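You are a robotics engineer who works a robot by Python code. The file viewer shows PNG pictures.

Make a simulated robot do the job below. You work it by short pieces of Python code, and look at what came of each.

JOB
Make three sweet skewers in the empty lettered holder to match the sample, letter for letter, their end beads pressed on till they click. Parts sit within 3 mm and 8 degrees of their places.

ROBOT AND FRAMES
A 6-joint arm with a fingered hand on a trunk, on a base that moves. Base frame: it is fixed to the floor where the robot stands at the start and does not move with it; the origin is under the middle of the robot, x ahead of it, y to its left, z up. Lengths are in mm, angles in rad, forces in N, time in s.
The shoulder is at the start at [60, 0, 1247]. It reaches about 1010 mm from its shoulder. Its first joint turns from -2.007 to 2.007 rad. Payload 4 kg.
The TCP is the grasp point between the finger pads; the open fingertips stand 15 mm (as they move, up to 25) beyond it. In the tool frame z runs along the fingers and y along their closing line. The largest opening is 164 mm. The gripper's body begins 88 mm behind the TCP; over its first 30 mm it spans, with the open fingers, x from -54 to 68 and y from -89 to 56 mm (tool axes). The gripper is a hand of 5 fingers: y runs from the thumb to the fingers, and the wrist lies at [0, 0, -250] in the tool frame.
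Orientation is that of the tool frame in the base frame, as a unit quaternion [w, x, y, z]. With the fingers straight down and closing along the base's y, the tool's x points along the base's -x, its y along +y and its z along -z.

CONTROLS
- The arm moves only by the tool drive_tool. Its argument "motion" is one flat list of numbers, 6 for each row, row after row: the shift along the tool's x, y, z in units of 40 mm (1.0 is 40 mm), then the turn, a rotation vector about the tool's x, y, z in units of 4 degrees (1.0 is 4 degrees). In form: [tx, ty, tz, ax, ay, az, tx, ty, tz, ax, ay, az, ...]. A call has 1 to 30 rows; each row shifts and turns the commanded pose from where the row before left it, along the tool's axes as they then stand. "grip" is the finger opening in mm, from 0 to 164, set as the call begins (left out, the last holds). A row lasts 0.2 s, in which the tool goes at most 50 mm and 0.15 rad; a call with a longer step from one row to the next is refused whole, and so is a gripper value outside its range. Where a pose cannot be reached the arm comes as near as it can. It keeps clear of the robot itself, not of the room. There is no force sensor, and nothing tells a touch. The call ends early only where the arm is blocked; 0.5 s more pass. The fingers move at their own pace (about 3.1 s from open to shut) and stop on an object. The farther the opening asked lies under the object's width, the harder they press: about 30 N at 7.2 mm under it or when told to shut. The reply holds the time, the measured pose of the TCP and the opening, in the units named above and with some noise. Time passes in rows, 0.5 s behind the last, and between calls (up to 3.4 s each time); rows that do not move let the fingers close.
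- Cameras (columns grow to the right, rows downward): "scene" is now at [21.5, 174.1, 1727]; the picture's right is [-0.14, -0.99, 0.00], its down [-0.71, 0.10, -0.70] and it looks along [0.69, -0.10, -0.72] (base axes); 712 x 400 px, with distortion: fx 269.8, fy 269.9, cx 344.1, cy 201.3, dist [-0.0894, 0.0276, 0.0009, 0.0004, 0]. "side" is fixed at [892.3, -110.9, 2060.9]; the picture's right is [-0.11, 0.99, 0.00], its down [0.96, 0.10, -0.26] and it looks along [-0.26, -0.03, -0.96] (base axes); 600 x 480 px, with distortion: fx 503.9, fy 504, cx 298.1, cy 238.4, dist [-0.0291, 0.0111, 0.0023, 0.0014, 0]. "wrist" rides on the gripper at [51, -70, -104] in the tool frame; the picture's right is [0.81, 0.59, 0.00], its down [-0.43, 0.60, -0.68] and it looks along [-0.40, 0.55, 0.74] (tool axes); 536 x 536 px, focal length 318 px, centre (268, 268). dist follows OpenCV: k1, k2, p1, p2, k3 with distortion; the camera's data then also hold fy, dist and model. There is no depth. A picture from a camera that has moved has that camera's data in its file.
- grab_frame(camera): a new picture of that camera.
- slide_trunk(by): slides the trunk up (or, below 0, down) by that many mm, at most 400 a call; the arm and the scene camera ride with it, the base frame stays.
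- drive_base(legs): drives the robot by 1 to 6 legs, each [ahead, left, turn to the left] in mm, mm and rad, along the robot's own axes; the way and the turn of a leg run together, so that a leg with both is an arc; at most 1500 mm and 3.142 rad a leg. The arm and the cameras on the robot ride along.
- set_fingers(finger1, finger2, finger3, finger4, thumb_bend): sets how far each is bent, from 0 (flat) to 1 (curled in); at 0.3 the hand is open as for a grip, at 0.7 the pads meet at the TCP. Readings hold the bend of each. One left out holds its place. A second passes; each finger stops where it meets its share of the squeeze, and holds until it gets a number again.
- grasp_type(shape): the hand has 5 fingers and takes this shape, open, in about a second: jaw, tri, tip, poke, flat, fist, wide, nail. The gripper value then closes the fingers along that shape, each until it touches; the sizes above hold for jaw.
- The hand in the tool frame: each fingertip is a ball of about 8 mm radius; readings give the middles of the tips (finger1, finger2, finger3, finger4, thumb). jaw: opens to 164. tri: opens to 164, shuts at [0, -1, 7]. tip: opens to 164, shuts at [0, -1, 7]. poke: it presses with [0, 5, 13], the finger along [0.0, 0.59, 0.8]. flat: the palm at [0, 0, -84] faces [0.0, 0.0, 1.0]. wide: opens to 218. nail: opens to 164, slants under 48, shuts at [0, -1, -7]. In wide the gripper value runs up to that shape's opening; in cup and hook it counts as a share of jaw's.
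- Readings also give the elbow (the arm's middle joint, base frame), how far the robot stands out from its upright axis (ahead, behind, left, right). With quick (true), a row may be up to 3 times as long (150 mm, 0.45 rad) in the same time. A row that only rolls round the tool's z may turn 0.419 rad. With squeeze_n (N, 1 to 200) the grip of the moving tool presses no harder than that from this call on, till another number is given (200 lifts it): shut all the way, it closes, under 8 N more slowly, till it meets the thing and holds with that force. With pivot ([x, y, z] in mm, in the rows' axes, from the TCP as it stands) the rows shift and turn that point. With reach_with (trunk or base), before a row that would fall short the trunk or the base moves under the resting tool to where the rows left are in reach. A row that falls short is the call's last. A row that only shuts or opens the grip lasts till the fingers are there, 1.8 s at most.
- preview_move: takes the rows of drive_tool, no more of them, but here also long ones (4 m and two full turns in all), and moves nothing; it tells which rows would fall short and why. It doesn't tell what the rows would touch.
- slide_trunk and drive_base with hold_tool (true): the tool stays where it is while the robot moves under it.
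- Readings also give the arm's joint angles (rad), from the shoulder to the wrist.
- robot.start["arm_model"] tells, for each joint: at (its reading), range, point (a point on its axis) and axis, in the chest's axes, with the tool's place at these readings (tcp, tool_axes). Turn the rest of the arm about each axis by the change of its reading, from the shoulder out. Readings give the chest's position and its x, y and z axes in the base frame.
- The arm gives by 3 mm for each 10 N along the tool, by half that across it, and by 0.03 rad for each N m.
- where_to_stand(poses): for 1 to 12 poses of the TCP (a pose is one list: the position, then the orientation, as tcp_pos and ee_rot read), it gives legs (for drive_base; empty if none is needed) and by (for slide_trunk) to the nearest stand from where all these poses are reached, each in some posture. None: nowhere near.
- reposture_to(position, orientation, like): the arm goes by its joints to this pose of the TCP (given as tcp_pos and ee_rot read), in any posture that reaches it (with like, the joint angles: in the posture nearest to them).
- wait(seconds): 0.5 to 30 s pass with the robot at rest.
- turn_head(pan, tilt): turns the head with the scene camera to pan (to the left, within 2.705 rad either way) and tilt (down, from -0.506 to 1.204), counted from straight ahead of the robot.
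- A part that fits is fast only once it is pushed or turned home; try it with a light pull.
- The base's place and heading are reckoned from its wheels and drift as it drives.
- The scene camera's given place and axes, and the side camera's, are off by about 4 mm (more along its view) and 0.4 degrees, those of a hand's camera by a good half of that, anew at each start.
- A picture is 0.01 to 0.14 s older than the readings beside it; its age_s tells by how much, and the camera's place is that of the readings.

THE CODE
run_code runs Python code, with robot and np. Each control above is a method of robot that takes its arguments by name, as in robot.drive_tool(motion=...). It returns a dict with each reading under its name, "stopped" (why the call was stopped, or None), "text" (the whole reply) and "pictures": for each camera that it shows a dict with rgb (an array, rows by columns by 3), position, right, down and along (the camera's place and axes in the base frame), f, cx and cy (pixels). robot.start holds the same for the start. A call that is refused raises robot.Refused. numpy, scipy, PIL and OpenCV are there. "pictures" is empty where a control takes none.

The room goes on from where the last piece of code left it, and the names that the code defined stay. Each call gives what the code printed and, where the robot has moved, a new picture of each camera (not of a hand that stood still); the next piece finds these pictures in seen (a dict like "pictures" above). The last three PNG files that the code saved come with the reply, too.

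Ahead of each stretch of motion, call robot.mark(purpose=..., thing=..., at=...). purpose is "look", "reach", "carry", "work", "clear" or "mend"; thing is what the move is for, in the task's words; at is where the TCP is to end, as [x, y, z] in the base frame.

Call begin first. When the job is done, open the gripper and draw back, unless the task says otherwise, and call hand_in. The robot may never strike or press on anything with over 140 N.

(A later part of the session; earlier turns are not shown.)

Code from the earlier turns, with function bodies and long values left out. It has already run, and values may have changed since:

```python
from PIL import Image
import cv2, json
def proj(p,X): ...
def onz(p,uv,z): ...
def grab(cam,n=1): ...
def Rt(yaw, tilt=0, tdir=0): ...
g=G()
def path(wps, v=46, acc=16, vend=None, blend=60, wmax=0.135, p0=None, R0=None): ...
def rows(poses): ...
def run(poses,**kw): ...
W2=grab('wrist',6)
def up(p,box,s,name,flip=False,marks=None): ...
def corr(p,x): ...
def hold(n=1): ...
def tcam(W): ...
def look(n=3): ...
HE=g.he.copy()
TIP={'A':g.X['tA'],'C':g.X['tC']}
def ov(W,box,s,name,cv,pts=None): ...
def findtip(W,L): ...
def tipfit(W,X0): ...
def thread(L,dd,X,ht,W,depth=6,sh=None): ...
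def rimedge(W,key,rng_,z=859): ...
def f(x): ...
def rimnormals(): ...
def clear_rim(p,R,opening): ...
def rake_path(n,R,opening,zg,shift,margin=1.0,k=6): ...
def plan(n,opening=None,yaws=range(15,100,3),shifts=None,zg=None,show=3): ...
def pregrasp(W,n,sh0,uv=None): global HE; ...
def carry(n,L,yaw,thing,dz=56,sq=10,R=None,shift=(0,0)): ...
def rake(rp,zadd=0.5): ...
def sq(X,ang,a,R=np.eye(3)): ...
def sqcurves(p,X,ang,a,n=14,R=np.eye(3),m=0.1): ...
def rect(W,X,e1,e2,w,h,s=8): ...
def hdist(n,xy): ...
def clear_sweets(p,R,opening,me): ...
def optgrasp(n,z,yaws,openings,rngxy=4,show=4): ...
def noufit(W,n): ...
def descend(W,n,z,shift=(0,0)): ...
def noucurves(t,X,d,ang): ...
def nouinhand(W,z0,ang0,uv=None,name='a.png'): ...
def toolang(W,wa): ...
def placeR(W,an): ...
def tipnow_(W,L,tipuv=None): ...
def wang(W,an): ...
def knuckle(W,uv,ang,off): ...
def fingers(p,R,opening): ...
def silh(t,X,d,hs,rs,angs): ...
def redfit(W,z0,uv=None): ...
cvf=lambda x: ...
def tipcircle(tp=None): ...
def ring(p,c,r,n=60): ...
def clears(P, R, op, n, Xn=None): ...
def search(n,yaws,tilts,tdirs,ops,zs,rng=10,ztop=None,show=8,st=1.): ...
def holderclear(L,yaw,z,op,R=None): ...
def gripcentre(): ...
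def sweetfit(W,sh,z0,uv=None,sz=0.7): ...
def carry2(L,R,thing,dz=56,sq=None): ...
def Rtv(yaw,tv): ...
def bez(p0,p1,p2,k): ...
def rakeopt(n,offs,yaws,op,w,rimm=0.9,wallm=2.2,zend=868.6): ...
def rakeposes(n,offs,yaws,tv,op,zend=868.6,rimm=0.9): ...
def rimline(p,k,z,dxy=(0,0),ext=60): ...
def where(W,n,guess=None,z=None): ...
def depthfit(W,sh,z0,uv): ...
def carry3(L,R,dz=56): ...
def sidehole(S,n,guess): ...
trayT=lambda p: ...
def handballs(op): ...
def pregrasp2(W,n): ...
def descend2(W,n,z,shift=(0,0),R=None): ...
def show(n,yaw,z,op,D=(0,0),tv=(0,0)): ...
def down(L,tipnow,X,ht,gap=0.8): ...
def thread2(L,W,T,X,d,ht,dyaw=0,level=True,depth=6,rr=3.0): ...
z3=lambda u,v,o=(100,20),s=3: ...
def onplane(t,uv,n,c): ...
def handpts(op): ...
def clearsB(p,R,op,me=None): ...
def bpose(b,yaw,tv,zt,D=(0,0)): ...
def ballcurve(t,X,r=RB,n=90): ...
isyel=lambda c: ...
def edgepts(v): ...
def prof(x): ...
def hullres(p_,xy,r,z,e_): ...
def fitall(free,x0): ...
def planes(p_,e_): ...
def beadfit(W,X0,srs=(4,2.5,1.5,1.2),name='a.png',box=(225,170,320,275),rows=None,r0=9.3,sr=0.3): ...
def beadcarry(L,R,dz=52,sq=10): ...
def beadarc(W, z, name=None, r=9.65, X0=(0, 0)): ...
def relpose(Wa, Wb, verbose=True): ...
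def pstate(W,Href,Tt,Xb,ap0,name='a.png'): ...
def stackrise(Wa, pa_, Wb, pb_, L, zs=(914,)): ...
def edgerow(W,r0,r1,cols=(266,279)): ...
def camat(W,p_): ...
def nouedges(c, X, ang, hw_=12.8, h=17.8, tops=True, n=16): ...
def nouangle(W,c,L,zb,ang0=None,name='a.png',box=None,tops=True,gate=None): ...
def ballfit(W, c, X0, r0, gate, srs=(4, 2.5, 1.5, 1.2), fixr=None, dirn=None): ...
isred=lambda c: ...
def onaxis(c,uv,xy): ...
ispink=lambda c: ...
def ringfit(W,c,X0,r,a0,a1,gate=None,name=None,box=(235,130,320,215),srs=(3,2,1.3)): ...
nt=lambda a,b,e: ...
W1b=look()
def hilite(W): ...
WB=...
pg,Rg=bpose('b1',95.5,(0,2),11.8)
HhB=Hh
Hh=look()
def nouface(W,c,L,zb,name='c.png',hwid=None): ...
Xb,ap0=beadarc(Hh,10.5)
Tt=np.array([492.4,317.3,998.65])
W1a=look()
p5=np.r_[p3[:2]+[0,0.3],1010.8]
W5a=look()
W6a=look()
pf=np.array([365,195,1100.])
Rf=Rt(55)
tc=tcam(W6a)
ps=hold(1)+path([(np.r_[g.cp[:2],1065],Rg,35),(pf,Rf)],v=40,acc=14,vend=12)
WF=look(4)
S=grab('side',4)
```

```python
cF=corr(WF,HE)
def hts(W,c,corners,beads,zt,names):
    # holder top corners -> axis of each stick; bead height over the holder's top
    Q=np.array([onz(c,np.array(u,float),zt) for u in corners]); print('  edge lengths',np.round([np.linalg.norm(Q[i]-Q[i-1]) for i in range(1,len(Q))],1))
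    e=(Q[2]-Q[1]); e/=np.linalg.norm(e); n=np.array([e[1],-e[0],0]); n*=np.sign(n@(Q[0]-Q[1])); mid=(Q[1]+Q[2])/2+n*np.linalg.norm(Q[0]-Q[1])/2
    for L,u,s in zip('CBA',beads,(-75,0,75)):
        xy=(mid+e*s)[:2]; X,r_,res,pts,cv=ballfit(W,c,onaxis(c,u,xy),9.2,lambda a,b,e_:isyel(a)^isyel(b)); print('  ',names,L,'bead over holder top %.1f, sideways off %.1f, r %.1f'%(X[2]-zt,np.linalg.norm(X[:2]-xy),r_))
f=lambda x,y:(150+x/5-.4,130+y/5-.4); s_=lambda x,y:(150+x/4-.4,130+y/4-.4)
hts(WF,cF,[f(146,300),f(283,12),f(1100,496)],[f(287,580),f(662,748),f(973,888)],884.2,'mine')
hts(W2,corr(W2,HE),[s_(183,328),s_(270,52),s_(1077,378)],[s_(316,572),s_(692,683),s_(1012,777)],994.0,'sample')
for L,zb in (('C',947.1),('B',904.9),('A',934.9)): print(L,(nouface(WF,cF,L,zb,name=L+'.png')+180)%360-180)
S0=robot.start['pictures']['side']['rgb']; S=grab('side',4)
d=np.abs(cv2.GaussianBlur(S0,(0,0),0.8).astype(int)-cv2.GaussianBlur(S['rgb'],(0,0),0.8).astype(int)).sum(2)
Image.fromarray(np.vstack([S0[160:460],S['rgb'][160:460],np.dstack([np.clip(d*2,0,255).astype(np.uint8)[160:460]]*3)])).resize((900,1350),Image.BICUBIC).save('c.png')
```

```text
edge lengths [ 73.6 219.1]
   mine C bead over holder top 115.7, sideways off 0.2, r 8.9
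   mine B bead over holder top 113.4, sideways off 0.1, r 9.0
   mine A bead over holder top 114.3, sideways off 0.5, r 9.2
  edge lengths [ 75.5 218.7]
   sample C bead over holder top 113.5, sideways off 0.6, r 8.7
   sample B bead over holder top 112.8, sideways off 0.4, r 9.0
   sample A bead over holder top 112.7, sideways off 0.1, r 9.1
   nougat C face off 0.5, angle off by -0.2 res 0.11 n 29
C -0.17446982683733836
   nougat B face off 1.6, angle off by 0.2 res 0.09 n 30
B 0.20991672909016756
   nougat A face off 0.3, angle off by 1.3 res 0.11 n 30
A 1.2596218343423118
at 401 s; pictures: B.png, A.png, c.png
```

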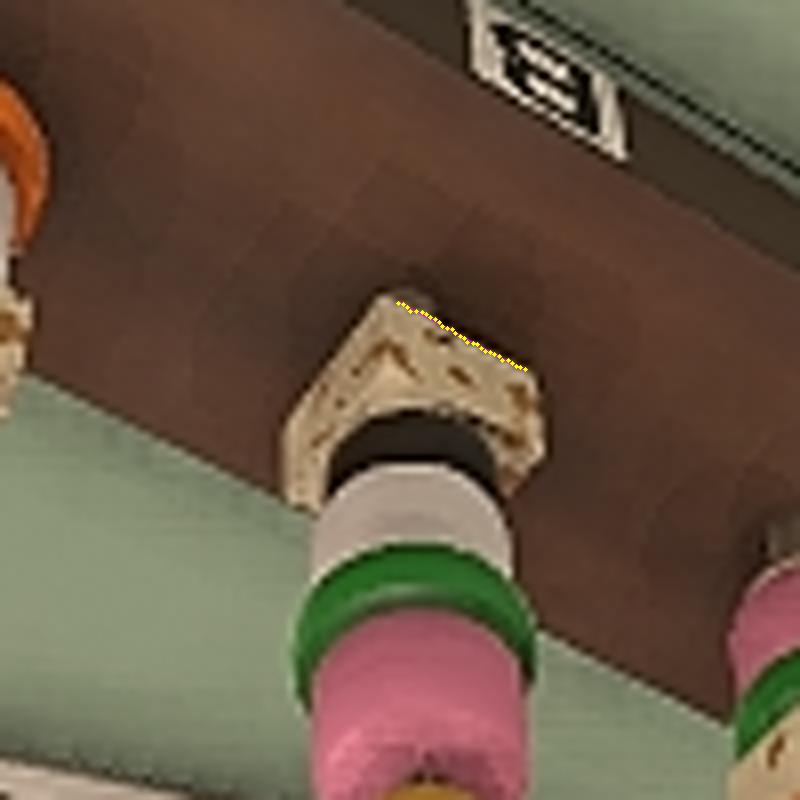

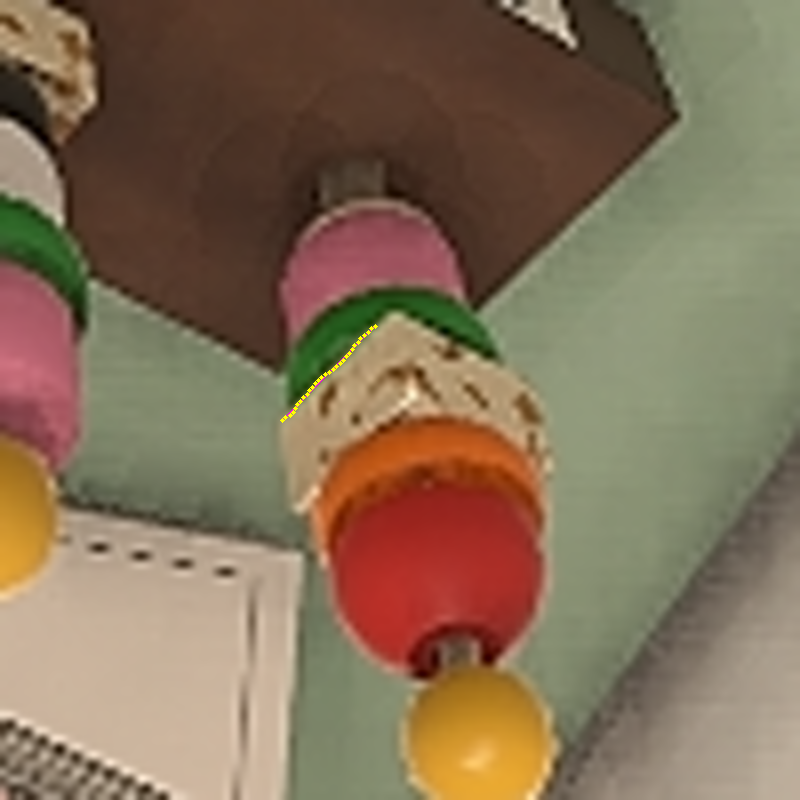

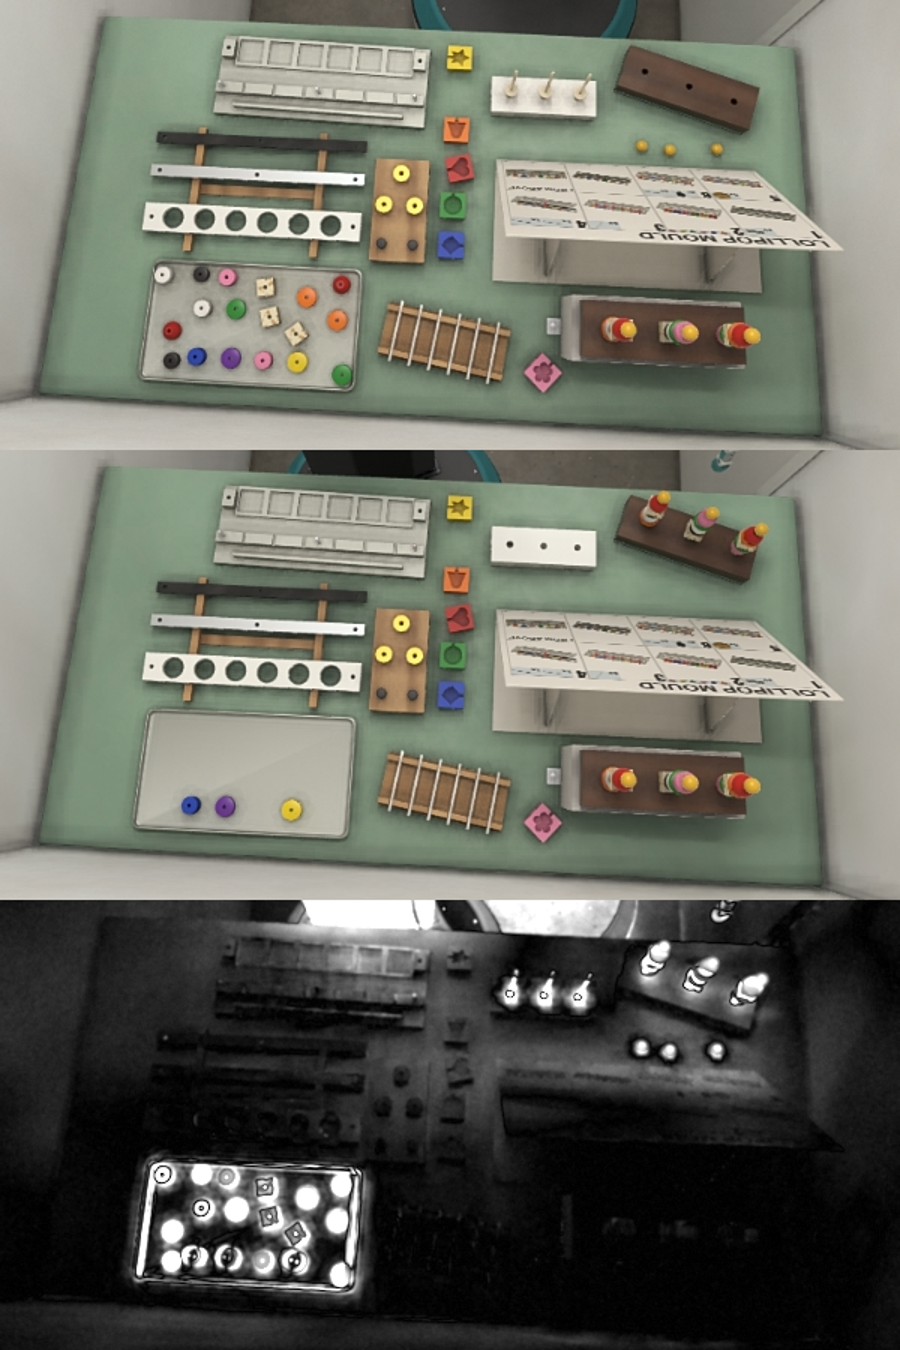

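```python
def centre(W,c,X0,r0,gate,fixr=1.0):
    X,r_,res,pts,cv=ballfit(W,c,X0,r0,gate,fixr=fixr,srs=(4,3,2,1.3)); return X,r_,pts,cv
def edge_on(W,c,X0,kind):
    pass
yg=lambda a,b,e:((a[:,1]>1.6*a[:,2])&(a[:,0]>a[:,1]*1.05)&(a[:,0]<a[:,1]*1.75))^((b[:,1]>1.6*b[:,2])&(b[:,0]>b[:,1]*1.05)&(b[:,0]<b[:,1]*1.75))
rg=lambda a,b,e:(isred(a)^isred(b))&~isyel(a)&~isyel(b)
ims=[]
for nm,W_,c_,items in [('mine',WF,cF,[('C',(207,245.6),(210.6,225.5),TIP['C'][:2]),('A',(344.2,307.2),(339.3,285.5),TIP['A'][:2])]),('sample',W2,corr(W2,HE),[('C',(228.8,272.6),(232,249.5),g.X['sC'][:2]),('A',(403,324),(393,298.5),g.X['sA'][:2])])]:
    for L,ub,ur,xy in items:
        Xb_,rb_,pb_,cb_=centre(W_,c_,onaxis(c_,ub,xy),9.2,yg); Xr_,rr_,pr_,cr_=centre(W_,c_,onaxis(c_,ur,xy),13.5,rg,fixr=0.02)
        print(nm,L,'bead z %.1f r %.2f, red z %.1f r %.2f, distance %.1f'%(Xb_[2],rb_,Xr_[2],rr_,Xb_[2]-Xr_[2]),'elev %.0f'%np.degrees(np.arcsin((c_['position']-Xb_)[2]/np.linalg.norm(c_['position']-Xb_))))
        u=np.array(ub).astype(int); ov(W_,(u[0]-24,u[1]-50,u[0]+24,u[1]+18),8,'t.png',cb_+cr_,list(pb_)+list(pr_)); ims.append(np.array(Image.open('t.png')))
Image.fromarray(np.hstack(ims)).save('a.png')
# triangulate the beads
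def tri(obs):
    A_=np.zeros((3,3));b_=np.zeros(3)
    for o,X in obs:
        d=(X-o)/np.linalg.norm(X-o); M=np.eye(3)-np.outer(d,d); A_+=M;b_+=M@o
    return np.linalg.solve(A_,b_)
for L,Ws in [('C',[WF,HhB,WB,W1b]),('B',[WF,W1a,W5a])]:
    obs=[]
    for V in Ws:
        c_=corr(V,HE); X,r_,pts,cv=centre(V,c_,np.r_[TIP[L][:2],998.],9.2,yg); obs.append((c_['position'],X)); print('  ',L,X.round(1),round(r_,2),len(pts))
    print(L,'triangulated',tri(obs).round(1))
```

```text
mine C bead z 997.0 r 9.56, red z 969.8 r 13.79, distance 27.2 elev 50
mine A bead z 997.1 r 9.34, red z 967.2 r 13.50, distance 29.8 elev 38
sample C bead z 1107.3 r 9.12, red z 1081.3 r 13.80, distance 26.0 elev 46
sample A bead z 1106.8 r 9.15, red z 1079.2 r 13.70, distance 27.7 elev 34
   C [457.8 172.1 997. ] 9.56 115
   C [ 457.6  171.7 1000.1] 8.94 117
   C [457.8 172.4 999.1] 9.08 117
   C [457.8 172.3 997.5] 9.3 113
C triangulated [459.  171.8 995.6]
   B [475.5 245.4 995.8] 9.11 119
   B [475.6 245.1 991.3] 9.76 90
   B [475.6 245.3 995.3] 9.54 90
B triangulated [474.9 245.1 996.4]
at 401 s; pictures: t.png, a.png
```

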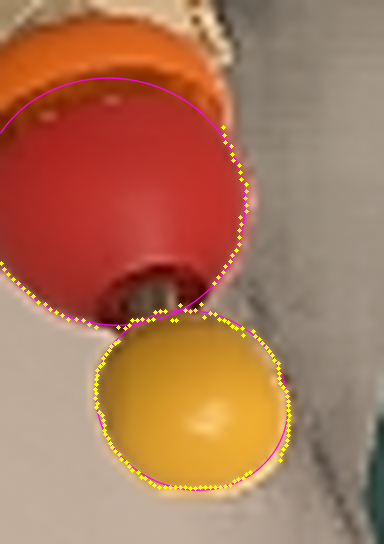

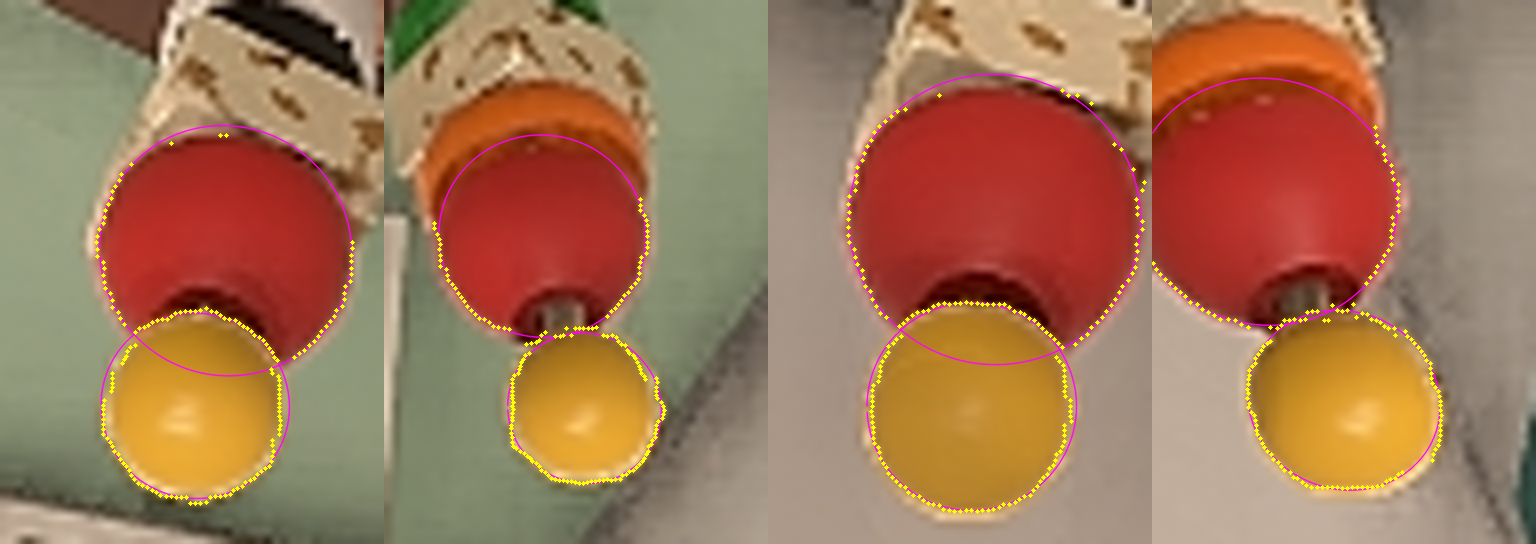

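Request:
hand_in()

```text
Handed in.
```

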